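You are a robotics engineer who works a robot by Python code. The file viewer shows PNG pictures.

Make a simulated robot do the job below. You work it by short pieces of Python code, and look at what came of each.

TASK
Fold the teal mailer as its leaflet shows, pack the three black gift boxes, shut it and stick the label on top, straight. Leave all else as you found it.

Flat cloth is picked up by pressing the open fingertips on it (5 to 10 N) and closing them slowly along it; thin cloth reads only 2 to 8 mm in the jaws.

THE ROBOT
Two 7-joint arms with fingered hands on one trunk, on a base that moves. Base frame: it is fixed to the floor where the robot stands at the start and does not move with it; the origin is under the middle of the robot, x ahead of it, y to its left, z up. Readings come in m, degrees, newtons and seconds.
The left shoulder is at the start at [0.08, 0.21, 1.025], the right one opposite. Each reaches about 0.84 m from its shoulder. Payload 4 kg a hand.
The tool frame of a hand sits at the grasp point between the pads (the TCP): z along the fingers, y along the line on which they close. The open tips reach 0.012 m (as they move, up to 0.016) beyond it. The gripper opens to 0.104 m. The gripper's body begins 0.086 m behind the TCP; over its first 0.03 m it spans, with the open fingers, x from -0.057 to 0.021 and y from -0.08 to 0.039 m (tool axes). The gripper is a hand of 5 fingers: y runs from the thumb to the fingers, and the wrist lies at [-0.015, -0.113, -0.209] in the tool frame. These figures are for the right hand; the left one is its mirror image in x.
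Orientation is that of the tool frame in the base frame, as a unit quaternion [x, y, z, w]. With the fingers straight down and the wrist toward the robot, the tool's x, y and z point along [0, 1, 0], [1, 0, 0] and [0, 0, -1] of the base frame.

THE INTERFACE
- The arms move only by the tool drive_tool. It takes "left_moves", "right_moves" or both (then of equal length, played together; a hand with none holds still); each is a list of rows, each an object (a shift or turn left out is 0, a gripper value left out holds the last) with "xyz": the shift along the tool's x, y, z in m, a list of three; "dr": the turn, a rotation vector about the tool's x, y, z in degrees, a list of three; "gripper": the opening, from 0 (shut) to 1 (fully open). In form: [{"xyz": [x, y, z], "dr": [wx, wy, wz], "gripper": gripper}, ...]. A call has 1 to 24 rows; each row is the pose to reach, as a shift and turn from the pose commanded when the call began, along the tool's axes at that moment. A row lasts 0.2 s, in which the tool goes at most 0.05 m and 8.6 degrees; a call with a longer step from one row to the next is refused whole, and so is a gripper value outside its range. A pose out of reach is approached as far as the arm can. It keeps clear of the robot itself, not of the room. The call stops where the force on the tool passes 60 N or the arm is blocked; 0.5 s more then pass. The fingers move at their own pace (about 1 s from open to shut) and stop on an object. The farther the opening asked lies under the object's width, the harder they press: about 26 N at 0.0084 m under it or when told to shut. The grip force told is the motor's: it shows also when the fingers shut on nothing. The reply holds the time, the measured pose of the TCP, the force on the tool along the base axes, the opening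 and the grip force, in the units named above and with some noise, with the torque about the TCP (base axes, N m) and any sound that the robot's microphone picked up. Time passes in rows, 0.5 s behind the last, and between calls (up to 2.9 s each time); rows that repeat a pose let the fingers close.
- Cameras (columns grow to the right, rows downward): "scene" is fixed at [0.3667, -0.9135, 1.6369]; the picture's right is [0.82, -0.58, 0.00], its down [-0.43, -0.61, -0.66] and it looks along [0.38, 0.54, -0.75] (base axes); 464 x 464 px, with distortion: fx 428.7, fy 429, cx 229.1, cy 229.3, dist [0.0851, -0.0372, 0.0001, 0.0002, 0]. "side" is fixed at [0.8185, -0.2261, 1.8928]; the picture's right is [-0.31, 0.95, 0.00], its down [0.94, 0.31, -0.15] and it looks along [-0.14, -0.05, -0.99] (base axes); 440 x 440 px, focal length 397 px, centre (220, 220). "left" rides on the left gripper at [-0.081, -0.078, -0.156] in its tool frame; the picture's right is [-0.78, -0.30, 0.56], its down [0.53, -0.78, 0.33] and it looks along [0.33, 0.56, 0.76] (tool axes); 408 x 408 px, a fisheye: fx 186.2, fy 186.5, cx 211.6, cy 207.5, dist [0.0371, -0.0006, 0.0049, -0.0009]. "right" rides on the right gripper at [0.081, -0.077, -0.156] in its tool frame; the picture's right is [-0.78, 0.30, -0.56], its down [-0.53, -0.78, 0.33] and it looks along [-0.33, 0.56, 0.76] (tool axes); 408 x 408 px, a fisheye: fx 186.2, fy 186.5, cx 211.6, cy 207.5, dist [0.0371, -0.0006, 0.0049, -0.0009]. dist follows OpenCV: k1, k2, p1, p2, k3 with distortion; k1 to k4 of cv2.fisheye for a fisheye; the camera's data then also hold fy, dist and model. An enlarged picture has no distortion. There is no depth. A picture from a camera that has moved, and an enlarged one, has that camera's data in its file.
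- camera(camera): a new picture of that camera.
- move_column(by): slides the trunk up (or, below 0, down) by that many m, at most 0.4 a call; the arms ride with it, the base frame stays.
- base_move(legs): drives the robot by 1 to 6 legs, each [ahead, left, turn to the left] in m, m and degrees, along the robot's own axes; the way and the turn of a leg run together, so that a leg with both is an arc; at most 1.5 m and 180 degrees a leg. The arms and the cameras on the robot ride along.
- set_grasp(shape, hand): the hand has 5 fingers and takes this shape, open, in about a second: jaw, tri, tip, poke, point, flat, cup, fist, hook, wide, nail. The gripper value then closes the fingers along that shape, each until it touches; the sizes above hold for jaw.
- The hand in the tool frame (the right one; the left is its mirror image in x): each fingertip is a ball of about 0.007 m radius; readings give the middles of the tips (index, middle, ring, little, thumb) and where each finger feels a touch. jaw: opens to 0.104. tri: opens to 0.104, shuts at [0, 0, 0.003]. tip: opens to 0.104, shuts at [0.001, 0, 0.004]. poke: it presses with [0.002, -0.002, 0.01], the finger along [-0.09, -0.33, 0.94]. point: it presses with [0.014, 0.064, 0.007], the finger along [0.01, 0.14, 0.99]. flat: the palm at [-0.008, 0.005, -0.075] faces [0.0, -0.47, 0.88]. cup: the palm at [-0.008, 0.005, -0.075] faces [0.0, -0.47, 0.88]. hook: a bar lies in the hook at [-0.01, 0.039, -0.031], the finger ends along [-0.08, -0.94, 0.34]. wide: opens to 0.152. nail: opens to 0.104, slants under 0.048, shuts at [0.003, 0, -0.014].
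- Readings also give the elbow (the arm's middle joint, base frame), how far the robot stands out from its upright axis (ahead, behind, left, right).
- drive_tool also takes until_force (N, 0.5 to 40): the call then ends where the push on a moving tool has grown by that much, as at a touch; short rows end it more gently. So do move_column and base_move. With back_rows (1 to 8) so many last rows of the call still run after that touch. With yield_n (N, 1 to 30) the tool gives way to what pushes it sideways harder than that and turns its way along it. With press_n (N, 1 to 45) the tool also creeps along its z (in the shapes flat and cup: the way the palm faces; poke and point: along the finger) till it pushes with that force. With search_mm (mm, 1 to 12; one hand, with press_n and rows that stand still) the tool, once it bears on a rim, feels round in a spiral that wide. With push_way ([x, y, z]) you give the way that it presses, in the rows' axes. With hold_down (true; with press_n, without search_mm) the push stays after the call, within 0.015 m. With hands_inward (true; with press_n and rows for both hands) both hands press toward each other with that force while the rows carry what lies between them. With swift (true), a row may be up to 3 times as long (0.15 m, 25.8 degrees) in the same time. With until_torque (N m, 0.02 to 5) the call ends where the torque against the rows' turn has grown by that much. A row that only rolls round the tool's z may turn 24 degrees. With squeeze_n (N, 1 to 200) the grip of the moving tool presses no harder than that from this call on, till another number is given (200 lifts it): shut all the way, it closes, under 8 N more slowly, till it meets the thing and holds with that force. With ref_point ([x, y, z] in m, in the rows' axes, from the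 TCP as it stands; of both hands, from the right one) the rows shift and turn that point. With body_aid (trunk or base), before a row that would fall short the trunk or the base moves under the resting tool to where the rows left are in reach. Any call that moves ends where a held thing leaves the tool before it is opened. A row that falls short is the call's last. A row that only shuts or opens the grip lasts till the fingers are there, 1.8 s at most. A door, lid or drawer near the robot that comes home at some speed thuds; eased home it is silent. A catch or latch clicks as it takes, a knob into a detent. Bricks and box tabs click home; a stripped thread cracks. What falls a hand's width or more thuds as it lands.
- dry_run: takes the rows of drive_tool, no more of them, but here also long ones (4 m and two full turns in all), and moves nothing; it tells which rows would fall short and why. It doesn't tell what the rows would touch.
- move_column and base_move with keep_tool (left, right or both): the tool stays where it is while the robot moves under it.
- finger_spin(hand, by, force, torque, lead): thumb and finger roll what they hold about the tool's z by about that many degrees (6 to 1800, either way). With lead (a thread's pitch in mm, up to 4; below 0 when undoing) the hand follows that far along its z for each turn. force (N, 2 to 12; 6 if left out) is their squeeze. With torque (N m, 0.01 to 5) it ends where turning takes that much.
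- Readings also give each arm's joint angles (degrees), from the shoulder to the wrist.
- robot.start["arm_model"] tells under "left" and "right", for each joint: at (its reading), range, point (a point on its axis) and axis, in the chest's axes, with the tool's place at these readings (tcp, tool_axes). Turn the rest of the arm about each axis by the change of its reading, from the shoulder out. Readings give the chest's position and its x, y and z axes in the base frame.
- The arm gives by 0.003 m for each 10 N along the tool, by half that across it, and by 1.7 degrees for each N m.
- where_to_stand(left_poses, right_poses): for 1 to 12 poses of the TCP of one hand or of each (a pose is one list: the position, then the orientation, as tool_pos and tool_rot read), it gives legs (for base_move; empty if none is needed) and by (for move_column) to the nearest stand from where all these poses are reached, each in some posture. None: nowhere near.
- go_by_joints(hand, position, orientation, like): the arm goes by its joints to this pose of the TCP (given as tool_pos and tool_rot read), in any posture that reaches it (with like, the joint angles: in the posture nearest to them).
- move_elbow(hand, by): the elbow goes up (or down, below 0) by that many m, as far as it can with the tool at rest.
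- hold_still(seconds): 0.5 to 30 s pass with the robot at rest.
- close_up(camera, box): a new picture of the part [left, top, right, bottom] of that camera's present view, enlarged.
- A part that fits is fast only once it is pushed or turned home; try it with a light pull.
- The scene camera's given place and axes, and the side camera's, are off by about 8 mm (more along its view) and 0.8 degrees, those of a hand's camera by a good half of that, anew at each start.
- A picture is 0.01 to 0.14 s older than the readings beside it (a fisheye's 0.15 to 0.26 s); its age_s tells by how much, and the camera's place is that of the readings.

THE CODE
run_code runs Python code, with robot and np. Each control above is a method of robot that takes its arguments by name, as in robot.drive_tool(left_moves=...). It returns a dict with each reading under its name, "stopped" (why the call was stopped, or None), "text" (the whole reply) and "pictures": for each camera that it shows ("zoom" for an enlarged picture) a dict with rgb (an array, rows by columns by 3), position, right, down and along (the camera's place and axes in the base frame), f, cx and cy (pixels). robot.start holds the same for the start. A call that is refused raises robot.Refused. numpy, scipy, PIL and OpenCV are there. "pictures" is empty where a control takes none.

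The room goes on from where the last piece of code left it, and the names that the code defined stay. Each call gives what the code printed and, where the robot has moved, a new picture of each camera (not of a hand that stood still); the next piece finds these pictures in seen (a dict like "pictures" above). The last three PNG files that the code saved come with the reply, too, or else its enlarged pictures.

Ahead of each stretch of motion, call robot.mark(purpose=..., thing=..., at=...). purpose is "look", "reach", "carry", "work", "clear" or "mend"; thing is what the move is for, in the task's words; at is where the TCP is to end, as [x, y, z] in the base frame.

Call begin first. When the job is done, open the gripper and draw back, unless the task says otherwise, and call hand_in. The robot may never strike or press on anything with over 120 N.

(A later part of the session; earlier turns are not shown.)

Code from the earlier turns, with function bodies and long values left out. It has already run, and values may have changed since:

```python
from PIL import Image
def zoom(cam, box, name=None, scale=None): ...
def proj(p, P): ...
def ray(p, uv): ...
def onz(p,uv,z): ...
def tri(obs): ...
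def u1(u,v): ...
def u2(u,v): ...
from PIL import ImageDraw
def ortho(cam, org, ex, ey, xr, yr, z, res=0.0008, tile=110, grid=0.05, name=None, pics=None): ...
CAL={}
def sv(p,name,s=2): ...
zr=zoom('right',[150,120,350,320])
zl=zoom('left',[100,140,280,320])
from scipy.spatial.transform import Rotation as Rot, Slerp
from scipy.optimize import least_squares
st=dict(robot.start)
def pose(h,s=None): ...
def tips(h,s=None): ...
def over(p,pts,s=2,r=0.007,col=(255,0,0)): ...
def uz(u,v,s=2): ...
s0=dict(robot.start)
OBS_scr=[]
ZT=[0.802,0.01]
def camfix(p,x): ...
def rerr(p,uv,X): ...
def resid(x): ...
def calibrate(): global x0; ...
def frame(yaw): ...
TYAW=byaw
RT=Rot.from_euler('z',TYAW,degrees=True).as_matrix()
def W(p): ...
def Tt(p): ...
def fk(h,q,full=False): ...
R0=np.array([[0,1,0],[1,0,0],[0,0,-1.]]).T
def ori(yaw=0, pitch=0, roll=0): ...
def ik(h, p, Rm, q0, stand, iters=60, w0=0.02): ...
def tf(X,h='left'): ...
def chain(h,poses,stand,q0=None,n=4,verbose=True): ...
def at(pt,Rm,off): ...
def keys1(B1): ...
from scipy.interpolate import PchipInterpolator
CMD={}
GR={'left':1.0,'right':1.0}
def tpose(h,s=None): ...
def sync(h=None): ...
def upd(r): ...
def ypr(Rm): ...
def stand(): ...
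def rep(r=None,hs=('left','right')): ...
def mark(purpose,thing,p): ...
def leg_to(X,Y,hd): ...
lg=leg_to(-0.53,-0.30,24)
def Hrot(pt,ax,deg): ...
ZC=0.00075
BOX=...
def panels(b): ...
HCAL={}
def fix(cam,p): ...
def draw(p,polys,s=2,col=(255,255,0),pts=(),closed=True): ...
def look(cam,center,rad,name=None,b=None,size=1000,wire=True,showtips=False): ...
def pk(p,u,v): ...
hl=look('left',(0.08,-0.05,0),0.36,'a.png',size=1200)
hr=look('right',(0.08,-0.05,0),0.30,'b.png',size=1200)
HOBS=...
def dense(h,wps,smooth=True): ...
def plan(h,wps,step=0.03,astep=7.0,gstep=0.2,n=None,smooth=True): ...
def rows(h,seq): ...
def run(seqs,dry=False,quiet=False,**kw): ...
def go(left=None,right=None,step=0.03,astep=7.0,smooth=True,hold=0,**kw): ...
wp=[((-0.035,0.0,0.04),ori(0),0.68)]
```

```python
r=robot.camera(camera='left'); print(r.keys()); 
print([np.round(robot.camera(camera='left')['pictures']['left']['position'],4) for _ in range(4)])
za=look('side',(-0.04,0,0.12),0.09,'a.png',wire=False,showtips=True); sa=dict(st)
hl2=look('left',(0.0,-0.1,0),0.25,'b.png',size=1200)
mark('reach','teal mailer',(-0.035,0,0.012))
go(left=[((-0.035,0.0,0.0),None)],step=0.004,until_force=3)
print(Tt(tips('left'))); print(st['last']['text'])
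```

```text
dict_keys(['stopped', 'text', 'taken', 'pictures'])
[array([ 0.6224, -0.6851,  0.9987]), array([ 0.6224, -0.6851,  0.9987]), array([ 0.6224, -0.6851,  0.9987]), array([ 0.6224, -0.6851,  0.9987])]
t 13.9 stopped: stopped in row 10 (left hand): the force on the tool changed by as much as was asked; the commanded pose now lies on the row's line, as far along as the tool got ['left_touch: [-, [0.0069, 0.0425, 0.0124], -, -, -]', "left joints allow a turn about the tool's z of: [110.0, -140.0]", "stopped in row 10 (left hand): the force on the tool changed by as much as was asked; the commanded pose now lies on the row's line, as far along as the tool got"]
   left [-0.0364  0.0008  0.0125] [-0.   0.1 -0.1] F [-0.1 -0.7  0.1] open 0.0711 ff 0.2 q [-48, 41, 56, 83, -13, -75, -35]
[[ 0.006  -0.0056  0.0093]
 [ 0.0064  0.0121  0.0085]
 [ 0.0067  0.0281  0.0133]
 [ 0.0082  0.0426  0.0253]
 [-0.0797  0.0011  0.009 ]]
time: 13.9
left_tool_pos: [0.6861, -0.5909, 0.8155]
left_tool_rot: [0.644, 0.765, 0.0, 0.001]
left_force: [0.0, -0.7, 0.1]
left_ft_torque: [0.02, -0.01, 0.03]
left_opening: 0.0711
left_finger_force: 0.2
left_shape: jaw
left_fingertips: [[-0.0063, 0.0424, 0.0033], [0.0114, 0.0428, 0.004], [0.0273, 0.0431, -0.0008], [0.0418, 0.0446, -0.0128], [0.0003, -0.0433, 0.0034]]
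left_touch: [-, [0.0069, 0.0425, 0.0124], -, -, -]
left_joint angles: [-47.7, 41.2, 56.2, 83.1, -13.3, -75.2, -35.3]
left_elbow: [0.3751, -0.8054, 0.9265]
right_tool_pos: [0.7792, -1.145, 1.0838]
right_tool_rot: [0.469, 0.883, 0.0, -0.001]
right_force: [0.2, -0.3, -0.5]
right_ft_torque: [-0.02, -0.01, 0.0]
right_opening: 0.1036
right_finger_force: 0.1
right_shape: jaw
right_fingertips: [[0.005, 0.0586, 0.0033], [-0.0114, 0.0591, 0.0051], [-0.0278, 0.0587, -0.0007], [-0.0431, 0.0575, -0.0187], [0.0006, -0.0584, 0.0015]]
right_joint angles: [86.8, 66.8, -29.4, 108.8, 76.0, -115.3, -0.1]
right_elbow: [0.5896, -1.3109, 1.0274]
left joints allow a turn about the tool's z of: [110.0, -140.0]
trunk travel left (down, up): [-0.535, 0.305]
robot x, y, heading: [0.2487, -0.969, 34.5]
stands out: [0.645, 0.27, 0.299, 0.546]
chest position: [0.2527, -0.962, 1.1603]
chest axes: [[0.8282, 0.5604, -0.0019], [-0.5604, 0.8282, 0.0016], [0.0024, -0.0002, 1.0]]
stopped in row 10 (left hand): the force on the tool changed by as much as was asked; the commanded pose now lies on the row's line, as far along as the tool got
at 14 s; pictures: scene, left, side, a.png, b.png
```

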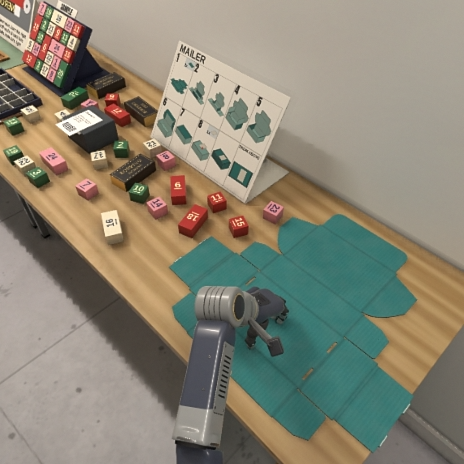

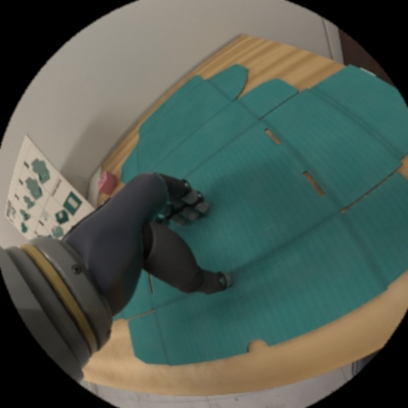

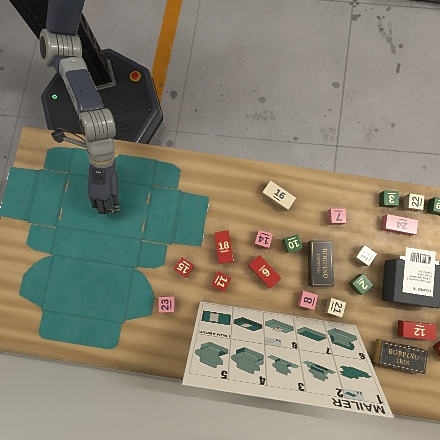

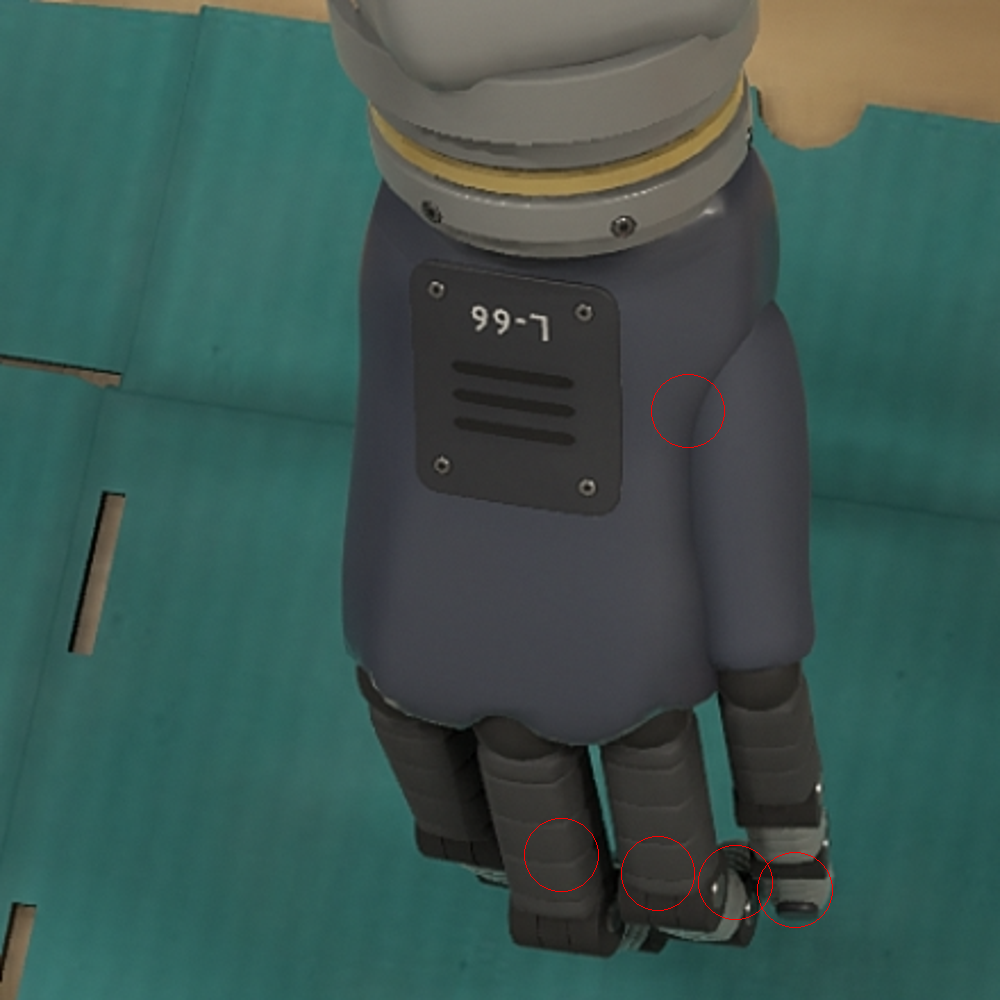

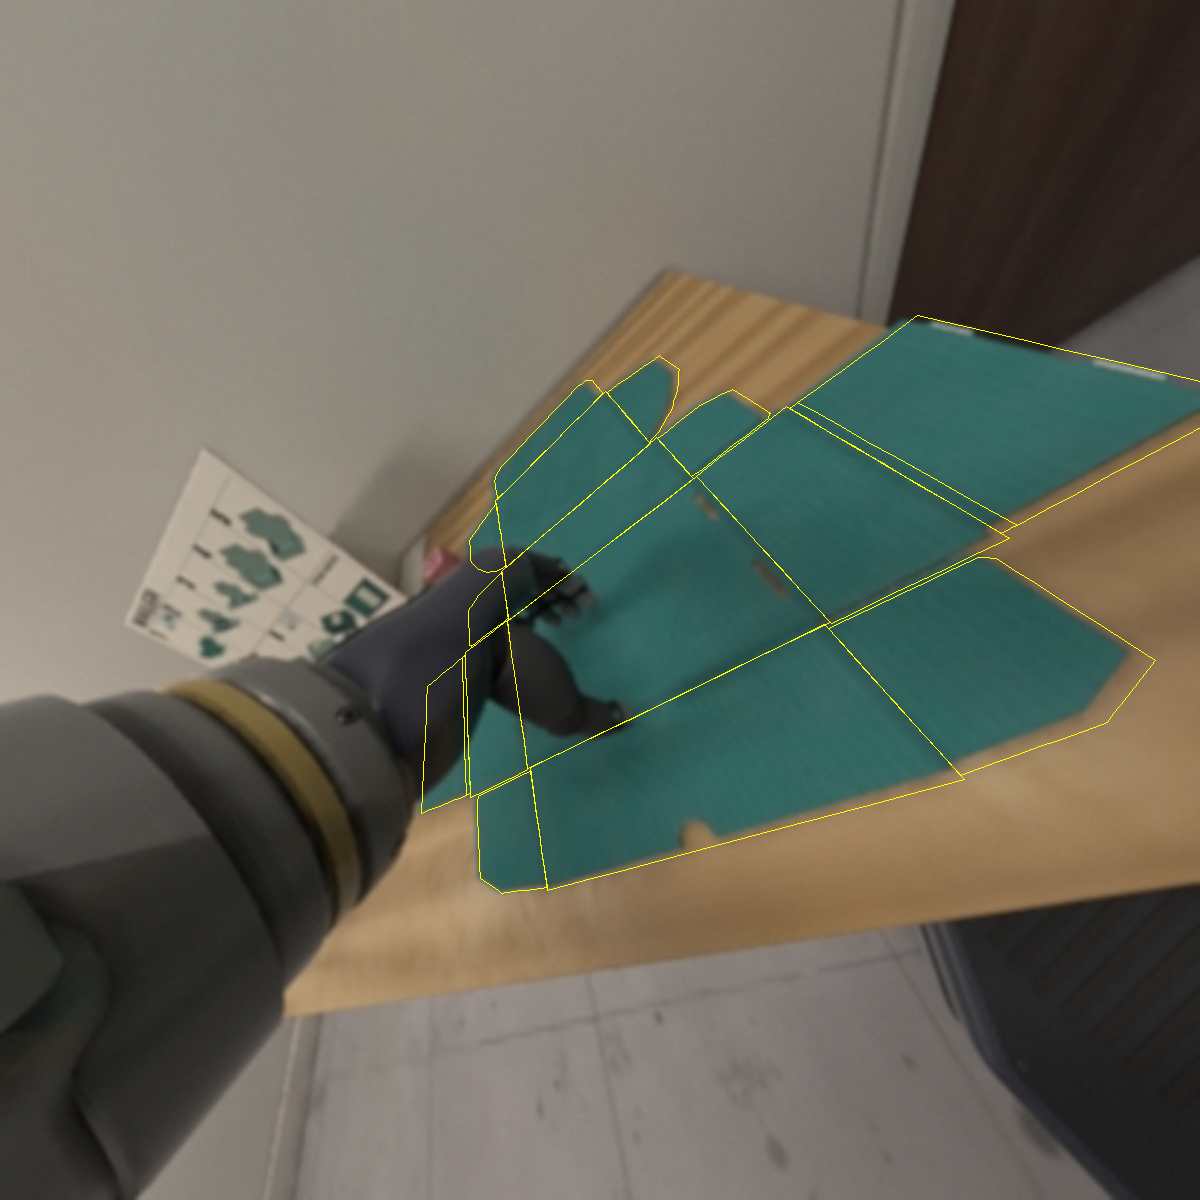

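```python
def raw(cam,p):
    Rm,t=CAL[cam]; q=dict(p); q.pop('fixed',None); q['position']=p['position']-t
    for k_ in ('right','down','along'): q[k_]=Rm.T@p[k_]
    return q
for i,uv in enumerate([(436,289),(584,312),(441,465),(587,487)]):
    OBS_scr.append(('side',raw('side',za),pk(za,*uv)[1],'left',pose('left',sa),i))
ZT[:]=[0.8042,0.0007]
x=calibrate()
HOBS+=[('left',hl2,(902,320),(.0705,-.283,.0015)),('left',hl2,(706,507),(.04,-.116,.001)),('left',hl2,(771,578),(-.04,-.116,.001)),('left',hl2,(1127,650),(-.136,-.1915,.0015)),('left',hl2,(1087,708),(-.1485,-.167,.0015)),('left',hl2,(695,820),(-.1435,0,.0015))]
print(Tt([x[12],x[13],x[15]]),np.degrees(x[14])-TYAW)
TO=np.array([x[12],x[13],0.8027]); TYAW=np.degrees(x[14]); RT=Rot.from_euler('z',TYAW,degrees=True).as_matrix(); sync()
def hfix(p,x_):
    q=dict(p); C=np.array([p['right'],p['down'],p['along']]).T
    C2=C@Rot.from_rotvec(x_[:3]).as_matrix(); q['position']=p['position']+C@x_[3:6]; q['right'],q['down'],q['along']=C2.T
    return q
for h,z,tp in (('left',zl,[(0,(480,247)),(2,(401,299))]),('right',zr,[(0,(251,312)),(2,(320,353))])):
    def f(x_):
        r=[x_[:3]/np.radians(0.45),x_[3:]/0.004]
        for hh,p,uv,X in HOBS:
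            if hh!=h: continue
            q=hfix(p,x_); d=ray(q,pk(p,*uv)[1]); r.append(np.cross(W(X)-q['position'],d)/0.002)
        for i,uv in tp:
            q=hfix(z,x_); r.append(np.cross(tips(h,s0)[i]-q['position'],ray(q,uz(*uv)))/0.001)
        return np.concatenate(r)
    sol=least_squares(f,np.zeros(6),loss='soft_l1'); HCAL[h]=sol.x; print(h,np.degrees(sol.x[:3]),sol.x[3:],np.sqrt(np.mean(sol.fun**2)),np.abs(sol.fun).max())
p0=CMD['left'][0].copy(); Rl=CMD['left'][1]
mark('work','teal mailer',p0+[-0.105,-0.19,0])
seq=[(p0,Rl,GR['left'])]*3+plan('left',[(p0+[-0.105,-0.19,0],Rl)],step=0.013)
run({'left':seq},press_n=7,hold_down=True)
```

```text
rms 0.4129537422081261 max 1.6423718301141208
scene [ 0.3208 -0.6236  0.278 ] [-0.0043  0.0002  0.0015] side [0.332  0.1433 0.4511] [ 0.0006  0.0049 -0.0008]
blank [ 0.7225 -0.5853] 9.904808185620865 0.8041992728130102 sd [0.0009 0.0009 0.0015 0.0007]
[0.0004 0.     0.0012] 0.03869006105332673
left [-0.1259  0.4974  0.4369] [ 0.0002  0.0002 -0.003 ] 0.5857253122971388 1.3831804416869555
right [-0.3399  0.1242 -0.2791] [ 0.0006 -0.0004  0.0031] 0.4343316154417658 1.1839953357342807
t 18.3 stopped: None ['left_touch: [[-0.0029, 0.0443, 0.0108], [0.0107, 0.0432, 0.0101], -, -, -]', "left joints allow a turn about the tool's z of: [100.0, -170.0]"]
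   left [-0.1391 -0.1873  0.0101] [0.2 0.8 0.1] F [1.7 1.8 6.2] open 0.0701 ff 0.0 q [-89, 20, 54, 105, -21, -78, 5]
at 18 s; pictures: scene, left, side
```

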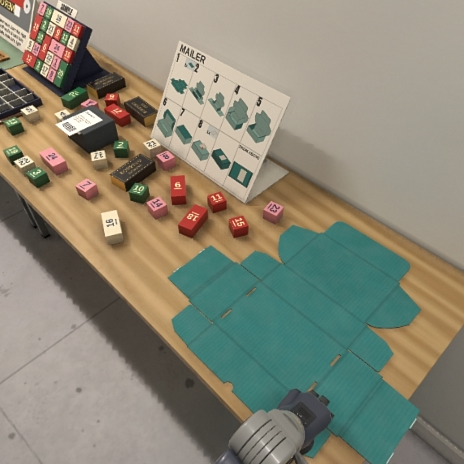

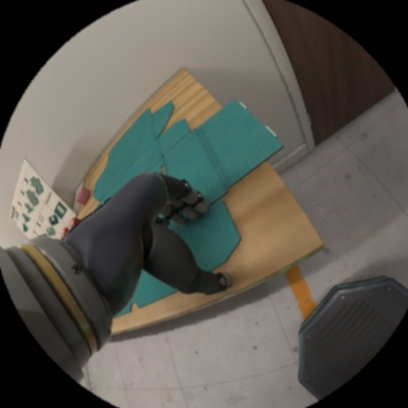

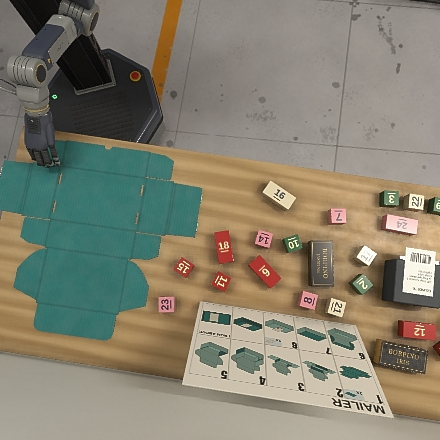

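```python
ex,ey=frame(TYAW)
ortho('side',TO,ex,ey,(-0.25,0.42),(-0.36,0.36),TO[2]+0.0015,res=0.0006,name='a.png',grid=0.05)
ortho('scene',TO,ex,ey,(-0.25,0.42),(-0.36,0.36),TO[2]+0.0015,res=0.0006,name='b.png',grid=0.05)
print(st['last']['text'])
```

```text
time: 18.3
left_tool_pos: [0.6177, -0.7938, 0.8128]
left_tool_rot: [0.642, 0.767, 0.006, 0.004]
left_force: [1.4, 2.1, 6.2]
left_still pressing with: 7
left_ft_torque: [0.13, -0.27, 0.02]
left_opening: 0.0701
left_finger_force: 0.0
left_shape: jaw
left_fingertips: [[-0.0063, 0.0424, 0.0033], [0.0106, 0.0441, 0.0047], [0.0273, 0.0431, -0.0008], [0.0418, 0.0446, -0.0128], [0.0003, -0.0433, 0.0034]]
left_touch: [[-0.0029, 0.0443, 0.0108], [0.0107, 0.0432, 0.0101], -, -, -]
left_joint angles: [-89.1, 19.9, 53.7, 104.6, -21.0, -77.7, 4.8]
left_elbow: [0.2363, -0.8279, 0.8744]
right_tool_pos: [0.7789, -1.1451, 1.084]
right_tool_rot: [0.469, 0.883, 0.0, -0.001]
right_force: [-0.8, -0.4, 0.3]
right_ft_torque: [0.02, -0.05, 0.03]
right_opening: 0.1036
right_finger_force: 0.1
right_shape: jaw
right_fingertips: [[0.005, 0.0586, 0.0033], [-0.0114, 0.0591, 0.0051], [-0.0278, 0.0587, -0.0007], [-0.0431, 0.0575, -0.0187], [0.0006, -0.0584, 0.0015]]
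right_joint angles: [86.7, 66.9, -29.5, 108.7, 75.9, -115.2, -0.1]
right_elbow: [0.5896, -1.3109, 1.0274]
left joints allow a turn about the tool's z of: [100.0, -170.0]
trunk travel left (down, up): [-0.535, 0.305]
robot x, y, heading: [0.2487, -0.969, 34.5]
stands out: [0.473, 0.27, 0.277, 0.546]
chest position: [0.251, -0.9641, 1.1601]
chest axes: [[0.8282, 0.5604, -0.001], [-0.5604, 0.8282, 0.0015], [0.0017, -0.0007, 1.0]]
at 18 s; pictures: a.png, b.png
```

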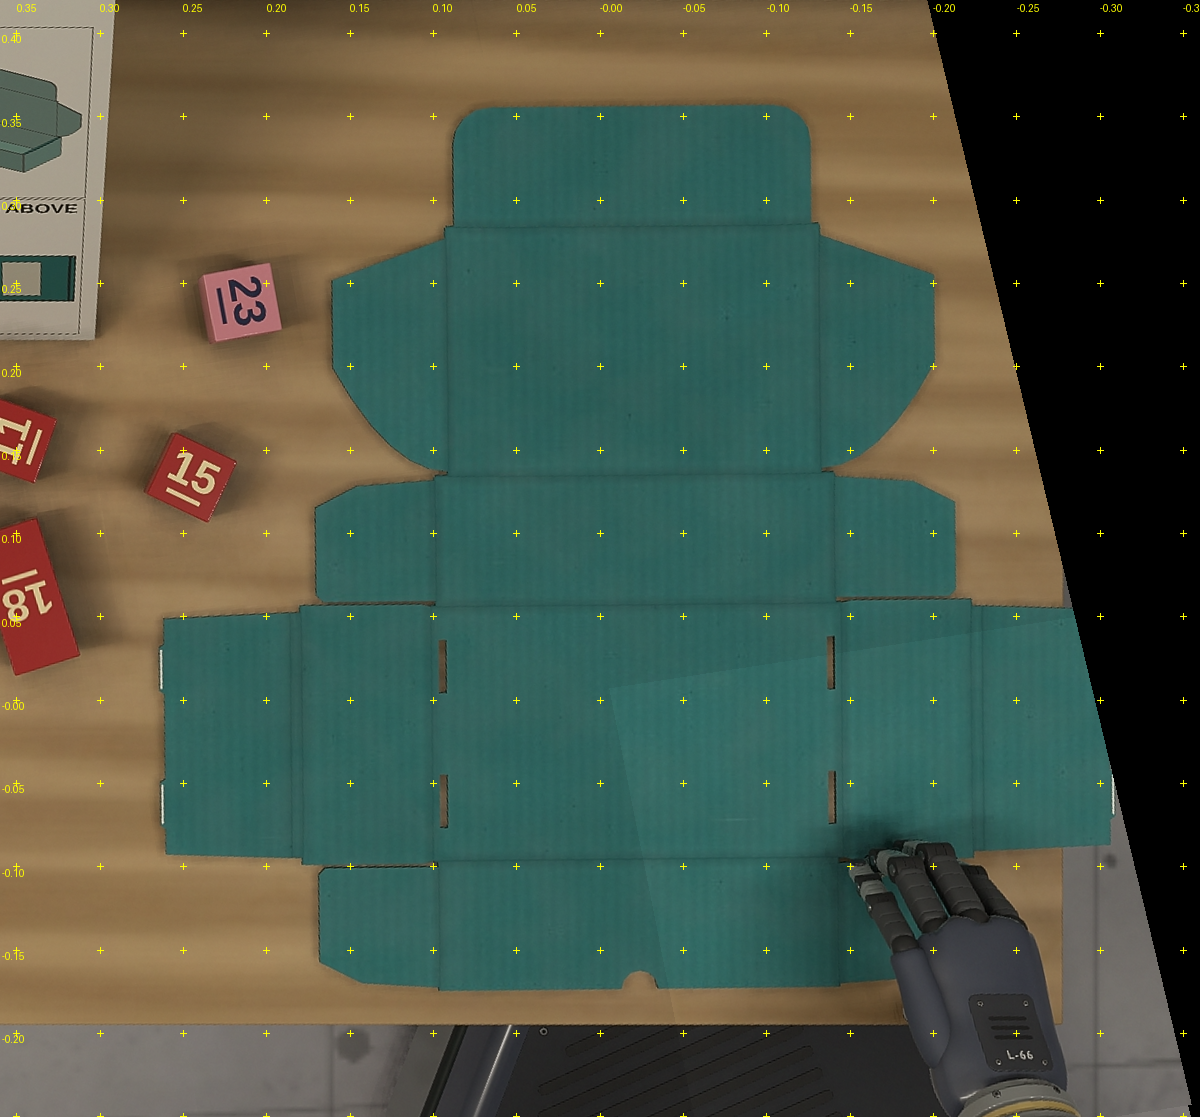

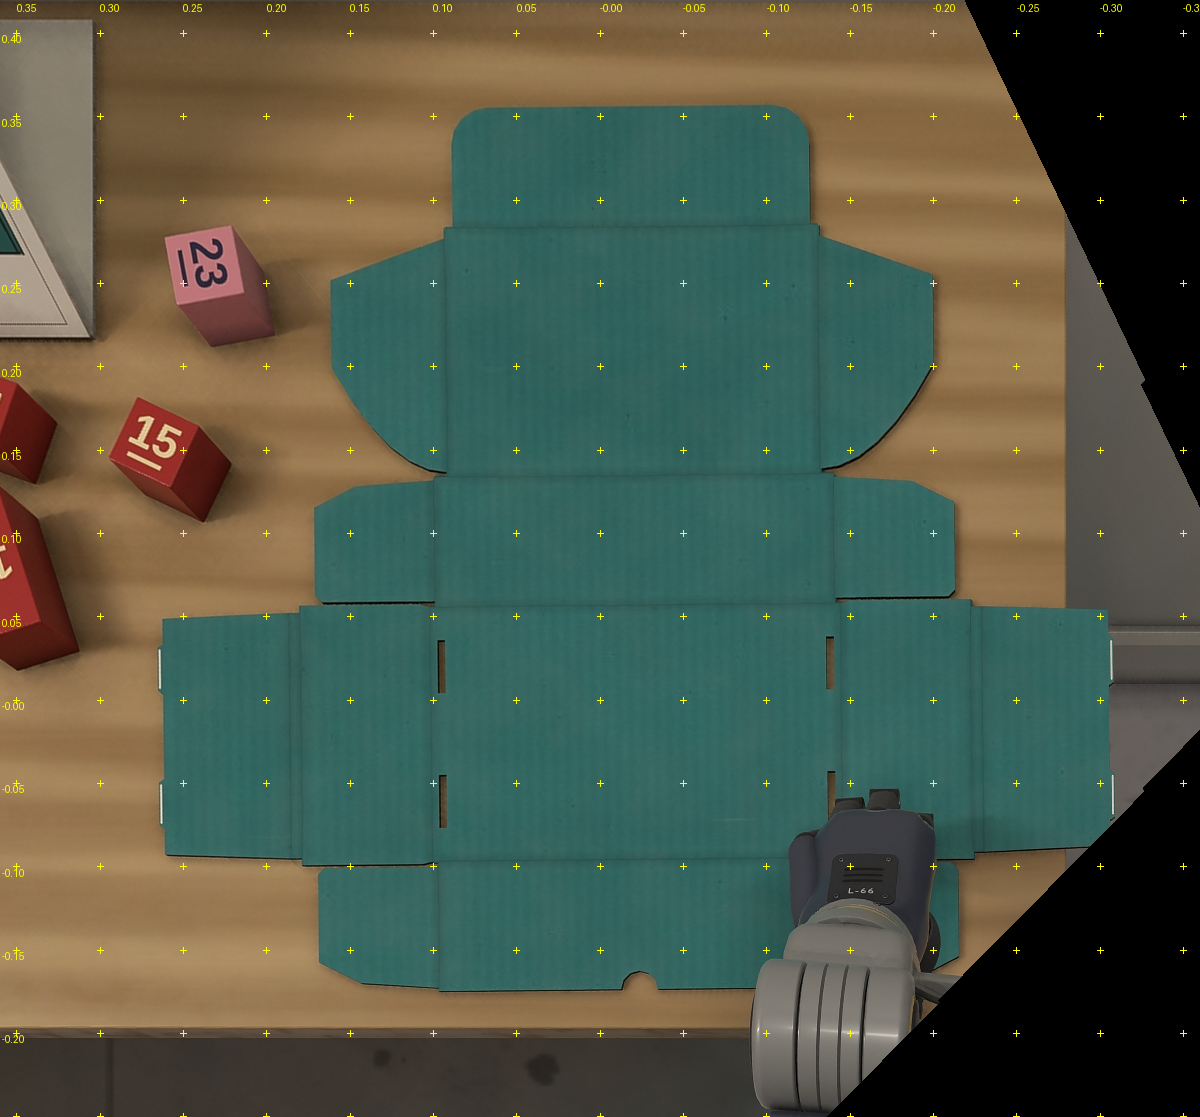

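```python
BOX.update(x=-0.018,y=-0.022,yaw=0.55)
S_=stand(); print(S_)
RP=ori(-90,-90); print(RP)
def rotY(a): return Rot.from_euler('y',-a,degrees=True).as_matrix()   # lifts +X toward +Z
B=(-0.14,-0.128)
poses=[tpose('right'),((-0.045,-0.36,0.01),RP),((-0.045,-0.296,0.001),RP),((-0.167,-0.402,0.001),RP),((-0.167,-0.45,0.001),RP),((0.10,-0.34,0.0),RP),((0.10,-0.296,0.0),RP)]
for a,l in ((45,0),(90,0),(130,-30)):
    p=np.array([B[0]+0.0765,-0.296,0])+rotY(a)@[0.078,0,0]+rotY(a+l)@[0.085,0,0]; poses.append((p,rotY(a+l)@RP))
chain('right',poses,S_,n=8)
chain('left',[tpose('left'),((-0.14,-0.12,0.08),ori(-45)),((-0.18,-0.08,0.06),ori(-90)),((-0.18,-0.08,0.012),ori(-90)),((-0.14,-0.08,0.012),ori(-90))],S_)
go(right=[((-0.045,-0.45,0.12),ori(-40,-50),0.7),((-0.045,-0.335,0.001),RP,0.4)],dry=True)
```

```text
(np.float64(-0.532735630408875), np.float64(-0.2964529270489746), np.float64(24.595191814379135), 1.1601)
[[ 1.  0. -0.]
 [ 0. -0.  1.]
 [ 0. -1. -0.]]
right [-0.041 -0.561  0.281] q [  95.   72.  -40.  108.   83. -105.    2.] err 0.0000 elbow [-0.29 -0.72  0.25] margin 10
right [-0.045 -0.36   0.01 ] q [100.  28. -77.  86.  80. -90.  94.] err 0.0000 elbow [-0.36 -0.59  0.09] margin 7
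right [-0.045 -0.296  0.001] q [ 85.  15. -63.  89.  66. -91.  96.] err 0.0000 elbow [-0.36 -0.52  0.07] margin 22
right [-0.167 -0.402  0.001] q [  54.   -5.   10.  102.   50. -115.   70.] err 0.0918 elbow [-0.41 -0.43  0.06] margin 0
right [-0.167 -0.45   0.001] q [  57.    3.   17.   96.   45. -115.   63.] err 0.1729 elbow [-0.38 -0.45  0.06] margin 0
right [ 0.1  -0.34  0.  ] q [ 46.  39. -22.  49.  66. -92.  84.] err 0.0000 elbow [-0.21 -0.52  0.11] margin 23
right [ 0.1   -0.296  0.   ] q [ 46.  39. -31.  51.  72. -86.  89.] err 0.0000 elbow [-0.21 -0.53  0.11] margin 29
right [ 0.052 -0.296  0.115] q [ 59.  18. -32.  94.  66. -75.  69.] err 0.0000 elbow [-0.32 -0.51  0.07] margin 40
right [-0.063 -0.296  0.163] q [ 58. -13. -16. 114.  83. -72.  12.] err 0.0000 elbow [-0.45 -0.41  0.07] margin 33
right [-0.128 -0.296  0.143] q [ 49. -27.  -2. 115.  96. -76. -12.] err 0.0000 elbow [-0.52 -0.39  0.1 ] margin 32
left [-0.139 -0.187  0.01 ] q [-79.  18.  42. 103. -18. -79.   7.] err 0.0000 elbow [-0.51 -0.14  0.07] margin 28
left [-0.14 -0.12  0.08] q [ -45.   32.   35.  101.   14. -108.  -52.] err 0.0000 elbow [-0.42 -0.13  0.1 ] margin 7
left [-0.18 -0.08  0.06] q [  10.   37.  -29.   87.   60. -114.  -73.] err 0.0000 elbow [-0.42  0.03  0.11] margin 1
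left [-0.18  -0.08   0.012] q [ 26.  40. -55.  83.  70. -99. -74.] err 0.0000 elbow [-0.44  0.08  0.12] margin 16
left [-0.14  -0.08   0.012] q [ 24.  52. -65.  73.  82. -89. -75.] err 0.0000 elbow [-0.41  0.11  0.17] margin 26
21 rows; dry: every row is in reach
right fingertips at the last pose, as now bent (base frame): [[0.739, -0.919, 0.746], [0.722, -0.921, 0.745], [0.706, -0.928, 0.745], [0.694, -0.949, 0.747], [0.733, -0.921, 0.863]]
at 18 s; pictures: scene, side
```

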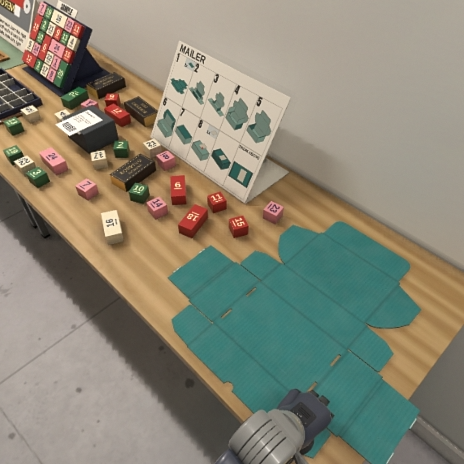

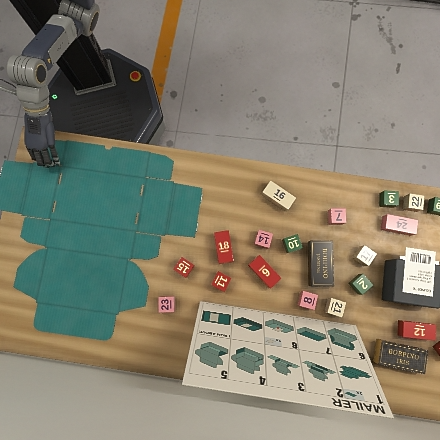

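```python
RP2=ori(-102,-90); print(RP2)
B=(-0.085,-0.128)
poses=[tpose('right'),((-0.04,-0.36,0.01),RP2),((-0.035,-0.296,0.001),RP2),((-0.102,-0.402,0.001),RP2),((-0.10,-0.44,0.001),RP2),((0.13,-0.34,0.0),RP2),((0.145,-0.296,0.0),RP2)]
for a,l in ((45,0),(90,0),(130,-30)):
    p=np.array([B[0]+0.0765,-0.296,0])+rotY(a)@[0.078,0,0]+rotY(a+l)@[0.075,0,0]; poses.append((p,rotY(a+l)@RP2))
chain('right',poses,S_,n=8)
chain('left',[tpose('left'),((-0.13,-0.12,0.06),ori(-20)),((-0.125,-0.09,0.012),ori(-30))],S_)
```

```text
[[ 0.9781 -0.      0.2079]
 [-0.2079 -0.      0.9781]
 [ 0.     -1.     -0.    ]]
right [-0.041 -0.561  0.281] q [  95.   72.  -40.  108.   83. -105.    2.] err 0.0000 elbow [-0.29 -0.72  0.25] margin 10
right [-0.04 -0.36  0.01] q [ 89.   6. -47.  94.  58. -99.  94.] err 0.0000 elbow [-0.38 -0.48  0.06] margin 16
right [-0.035 -0.296  0.001] q [ 64.   2. -32.  95.  54. -91.  98.] err 0.0000 elbow [-0.39 -0.46  0.06] margin 24
right [-0.102 -0.402  0.001] q [  62.   -3.   -2.   99.   53. -112.   81.] err 0.0000 elbow [-0.4  -0.43  0.06] margin 3
right [-0.1   -0.44   0.001] q [  60.    2.    6.   95.   52. -115.   77.] err 0.0237 elbow [-0.38 -0.45  0.06] margin 0
right [ 0.13 -0.34  0.  ] q [ 42.  35. -13.  54.  60. -85.  92.] err 0.0000 elbow [-0.23 -0.51  0.1 ] margin 30
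right [ 0.145 -0.296  0.   ] q [ 39.  38. -19.  51.  64. -79.  95.] err 0.0000 elbow [-0.21 -0.5   0.11] margin 36
right [ 0.1   -0.296  0.108] q [ 46.  17. -18.  85.  69. -65.  66.] err 0.0000 elbow [-0.31 -0.48  0.07] margin 50
right [-0.008 -0.296  0.153] q [ 47.  -4. -12.  97.  98. -63.   6.] err 0.0000 elbow [-0.42 -0.44  0.06] margin 50
right [-0.072 -0.296  0.134] q [ 47. -15.  -8.  97. 107. -72. -14.] err 0.0000 elbow [-0.46 -0.42  0.07] margin 43
left [-0.139 -0.187  0.01 ] q [-79.  18.  42. 103. -18. -79.   7.] err 0.0000 elbow [-0.51 -0.14  0.07] margin 28
left [-0.13 -0.12  0.06] q [-56.  26.  40. 106.   1. -94. -30.] err 0.0000 elbow [-0.45 -0.14  0.08] margin 21
left [-0.125 -0.09   0.012] q [-46.  23.  39.  98.  12. -90. -45.] err 0.0000 elbow [-0.46 -0.12  0.08] margin 25
at 18 s; pictures: none, as the robot has not moved
```

```python
sync()
pl=CMD['left'][0]
mark('reach','teal mailer, overhanging right end',(-0.035,-0.296,0.001))
pin=np.array([-0.035,-0.296,0.001]); zf=RP2[:,2]
go(left=[(pl+[0,0,0.03],ori(0)),((-0.125,-0.10,0.05),ori(-15))],
   right=[((-0.05,-0.44,0.10),ori(-50,-55),0.7),(pin-zf*0.045+[0,0,0.004],RP2,0.4)],astep=7.5)
print(Tt(tips('right')))
q=look('right',(-0.035,-0.29,0),0.10,'a.png',showtips=True)
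q=look('left',(-0.035,-0.30,0),0.10,'b.png',showtips=True)
```

```text
t 23.6 stopped: None ["left joints allow a turn about the tool's z of: [50.0, -200.0]", "right joints allow a turn about the tool's z of: [120.0, -30.0]"]
   left [-0.1273 -0.1025  0.0485] [-15.3  -0.9  -0.3] F [ 0.1 -0.1  0.3] open 0.07 ff 0.1 q [-65, 29, 54, 106, -5, -91, -33]
   right [-0.0462 -0.3399  0.0047] [-102.  -90.    0.] F [-0.3 -0.4 -0.1] open 0.0402 ff 0.0 q [107, 52, -114, 97, 101, -50, 104]
[[-0.0396 -0.3382 -0.0237]
 [-0.056  -0.3339 -0.0232]
 [-0.0721 -0.3342 -0.0242]
 [-0.0907 -0.3427 -0.0248]
 [-0.0452 -0.337   0.0343]]
at 24 s; pictures: scene, right, left, side, a.png, b.png
```

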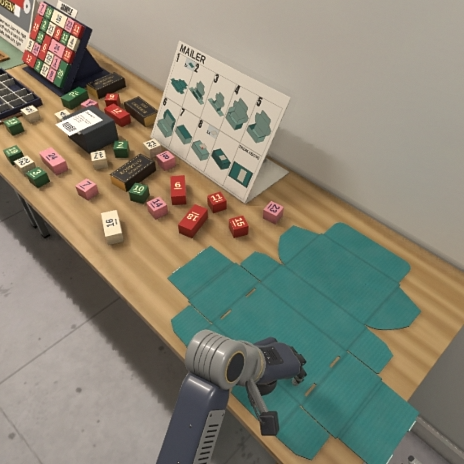

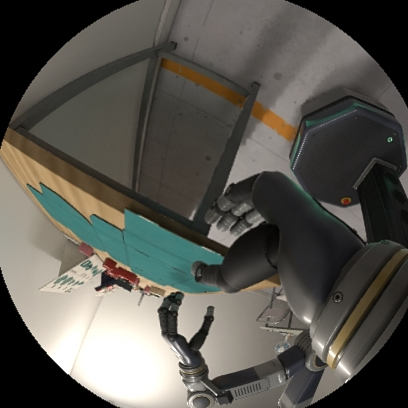

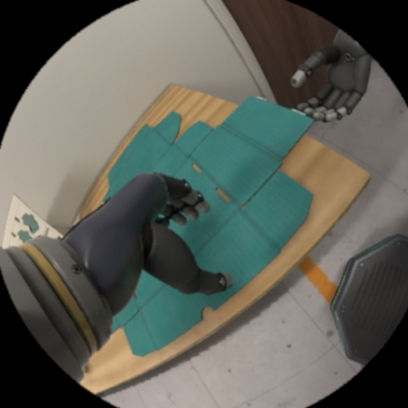

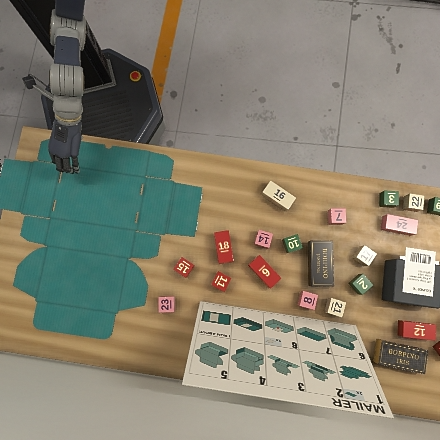

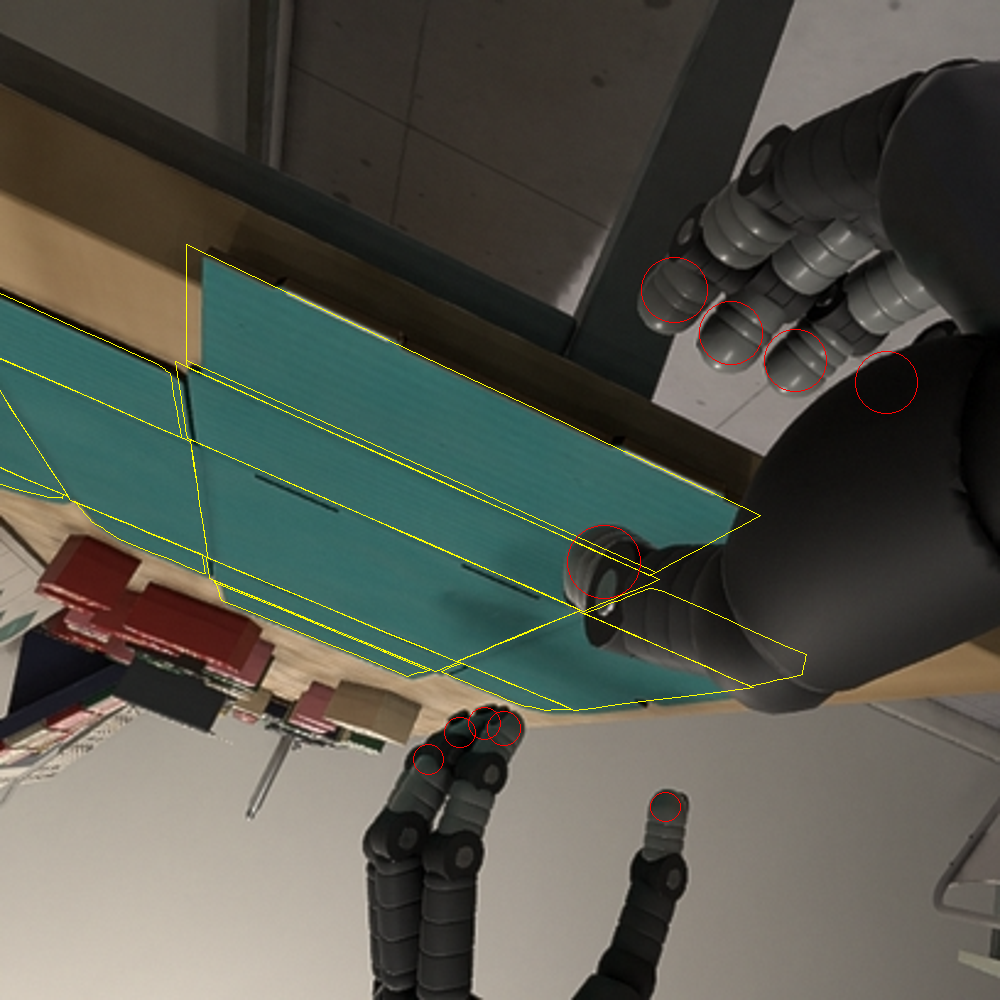

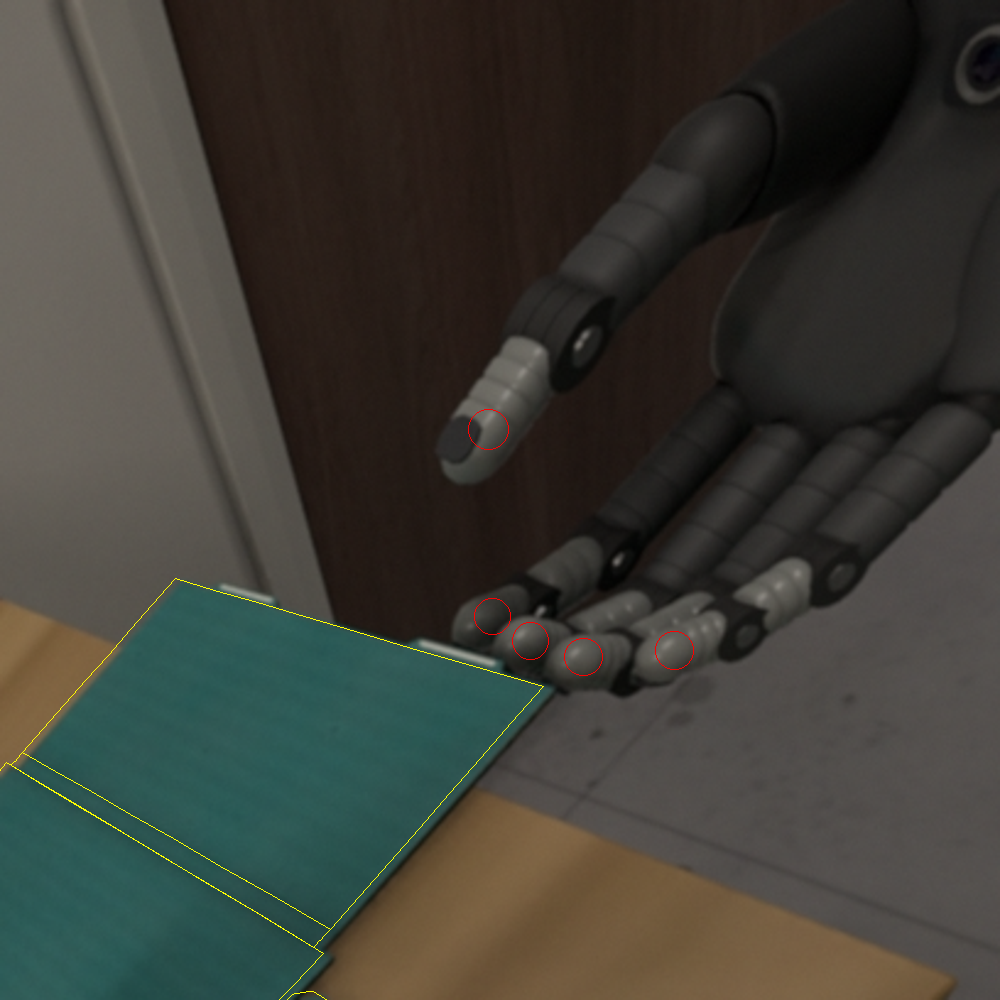

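```python
sync('left')
def grip(h,g,n=1,**kw):
    r=upd(robot.drive_tool(**{h+'_moves':[{'gripper':g}]*n},**kw)); GR[h]=g; rep(r,hs=[h]); return r
pin=np.array([-0.035,-0.2965,0.001])
go(right=[(pin,RP2,0.25)],step=0.015)
grip('right',0.0,squeeze_n=18)
print(Tt(tips('right')))
```

```text
t 24.7 stopped: None ["right joints allow a turn about the tool's z of: [120.0, -40.0]"]
   right [-0.0382 -0.2968 -0.0001] [-102.   -89.8    0. ] F [-0.   1.  -0.3] open 0.0238 ff 0.1 q [98, 53, -115, 97, 99, -41, 110]
t 26.0 stopped: None ['right_touch: [[0.0048, 0.0005, 0.0049], [-0.0105, 0.0002, 0.0021], [-0.0292, 0.0008, 0.0029], [-0.0427, -0.0008, -0.0118], [-0.0007, -0.0031, 0.004]]', "right joints allow a turn about the tool's z of: [120.0, -40.0]"]
   right [-0.0392 -0.2967  0.0009] [-101.8  -90.     0. ] F [-0.3 -1.  -0.5] open 0.0002 ff 17.9 q [98, 53, -115, 97, 99, -42, 110]
[[-0.0341 -0.293  -0.0031]
 [-0.0497 -0.291  -0.0054]
 [-0.0653 -0.2905 -0.0038]
 [-0.0837 -0.2999 -0.0046]
 [-0.0382 -0.2927  0.0101]]
at 26 s; pictures: scene, right, side
```

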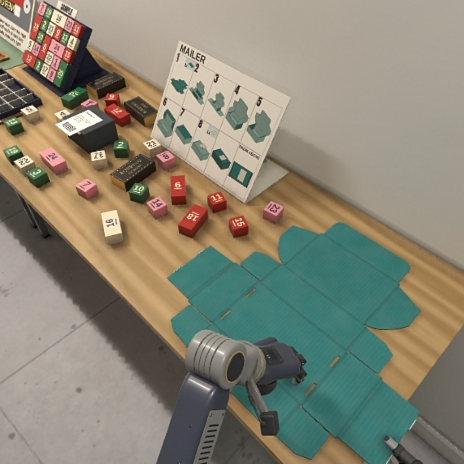

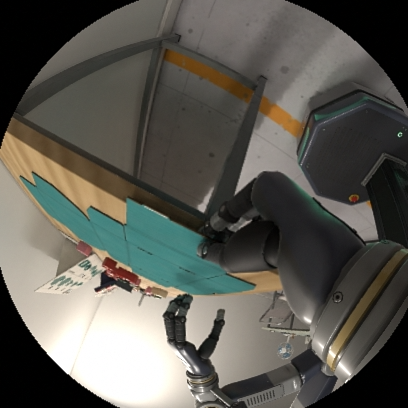

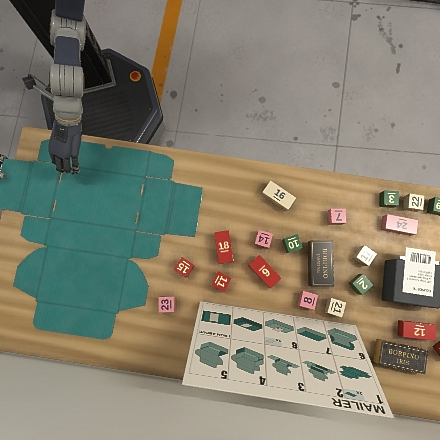

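```python
p0=CMD['right'][0]; tgt=p0+[-0.067,-0.108,0]
go(right=[(tgt,RP2)],dry=True)
mark('carry','teal mailer',tgt)
go(right=[(p0+(tgt-p0)*0.1,RP2),(tgt,RP2)],step=0.014)
ortho('side',TO,ex,ey,(-0.30,0.36),(-0.42,0.30),TO[2]+0.0015,res=0.0006,name='a.png',grid=0.05)
ortho('scene',TO,ex,ey,(-0.30,0.36),(-0.42,0.30),TO[2]+0.0015,res=0.0006,name='b.png',grid=0.05)
```

```text
5 rows; dry: every row is in reach
right fingertips at the last pose, as now bent (base frame): [[0.695, -0.997, 0.8], [0.679, -0.998, 0.798], [0.662, -1.0, 0.799], [0.646, -1.012, 0.799], [0.69, -0.998, 0.813]]
t 28.4 stopped: None ['right_touch: [[0.0075, 0.001, 0.0047], [-0.0106, -0.0005, 0.0024], [-0.0285, -0.0013, 0.0009], [-0.042, -0.0008, -0.0111], [-0.0001, -0.0017, 0.0032]]', "right joints allow a turn about the tool's z of: [120.0, -10.0]"]
   right [-0.104  -0.4038  0.    ] [-102.   -90.     0.2] F [-0.1  0.4 -0.4] open 0.0002 ff 17.6 q [107, 77, -137, 100, 145, -35, 68]
at 28 s; pictures: scene, right, side, a.png, b.png
```

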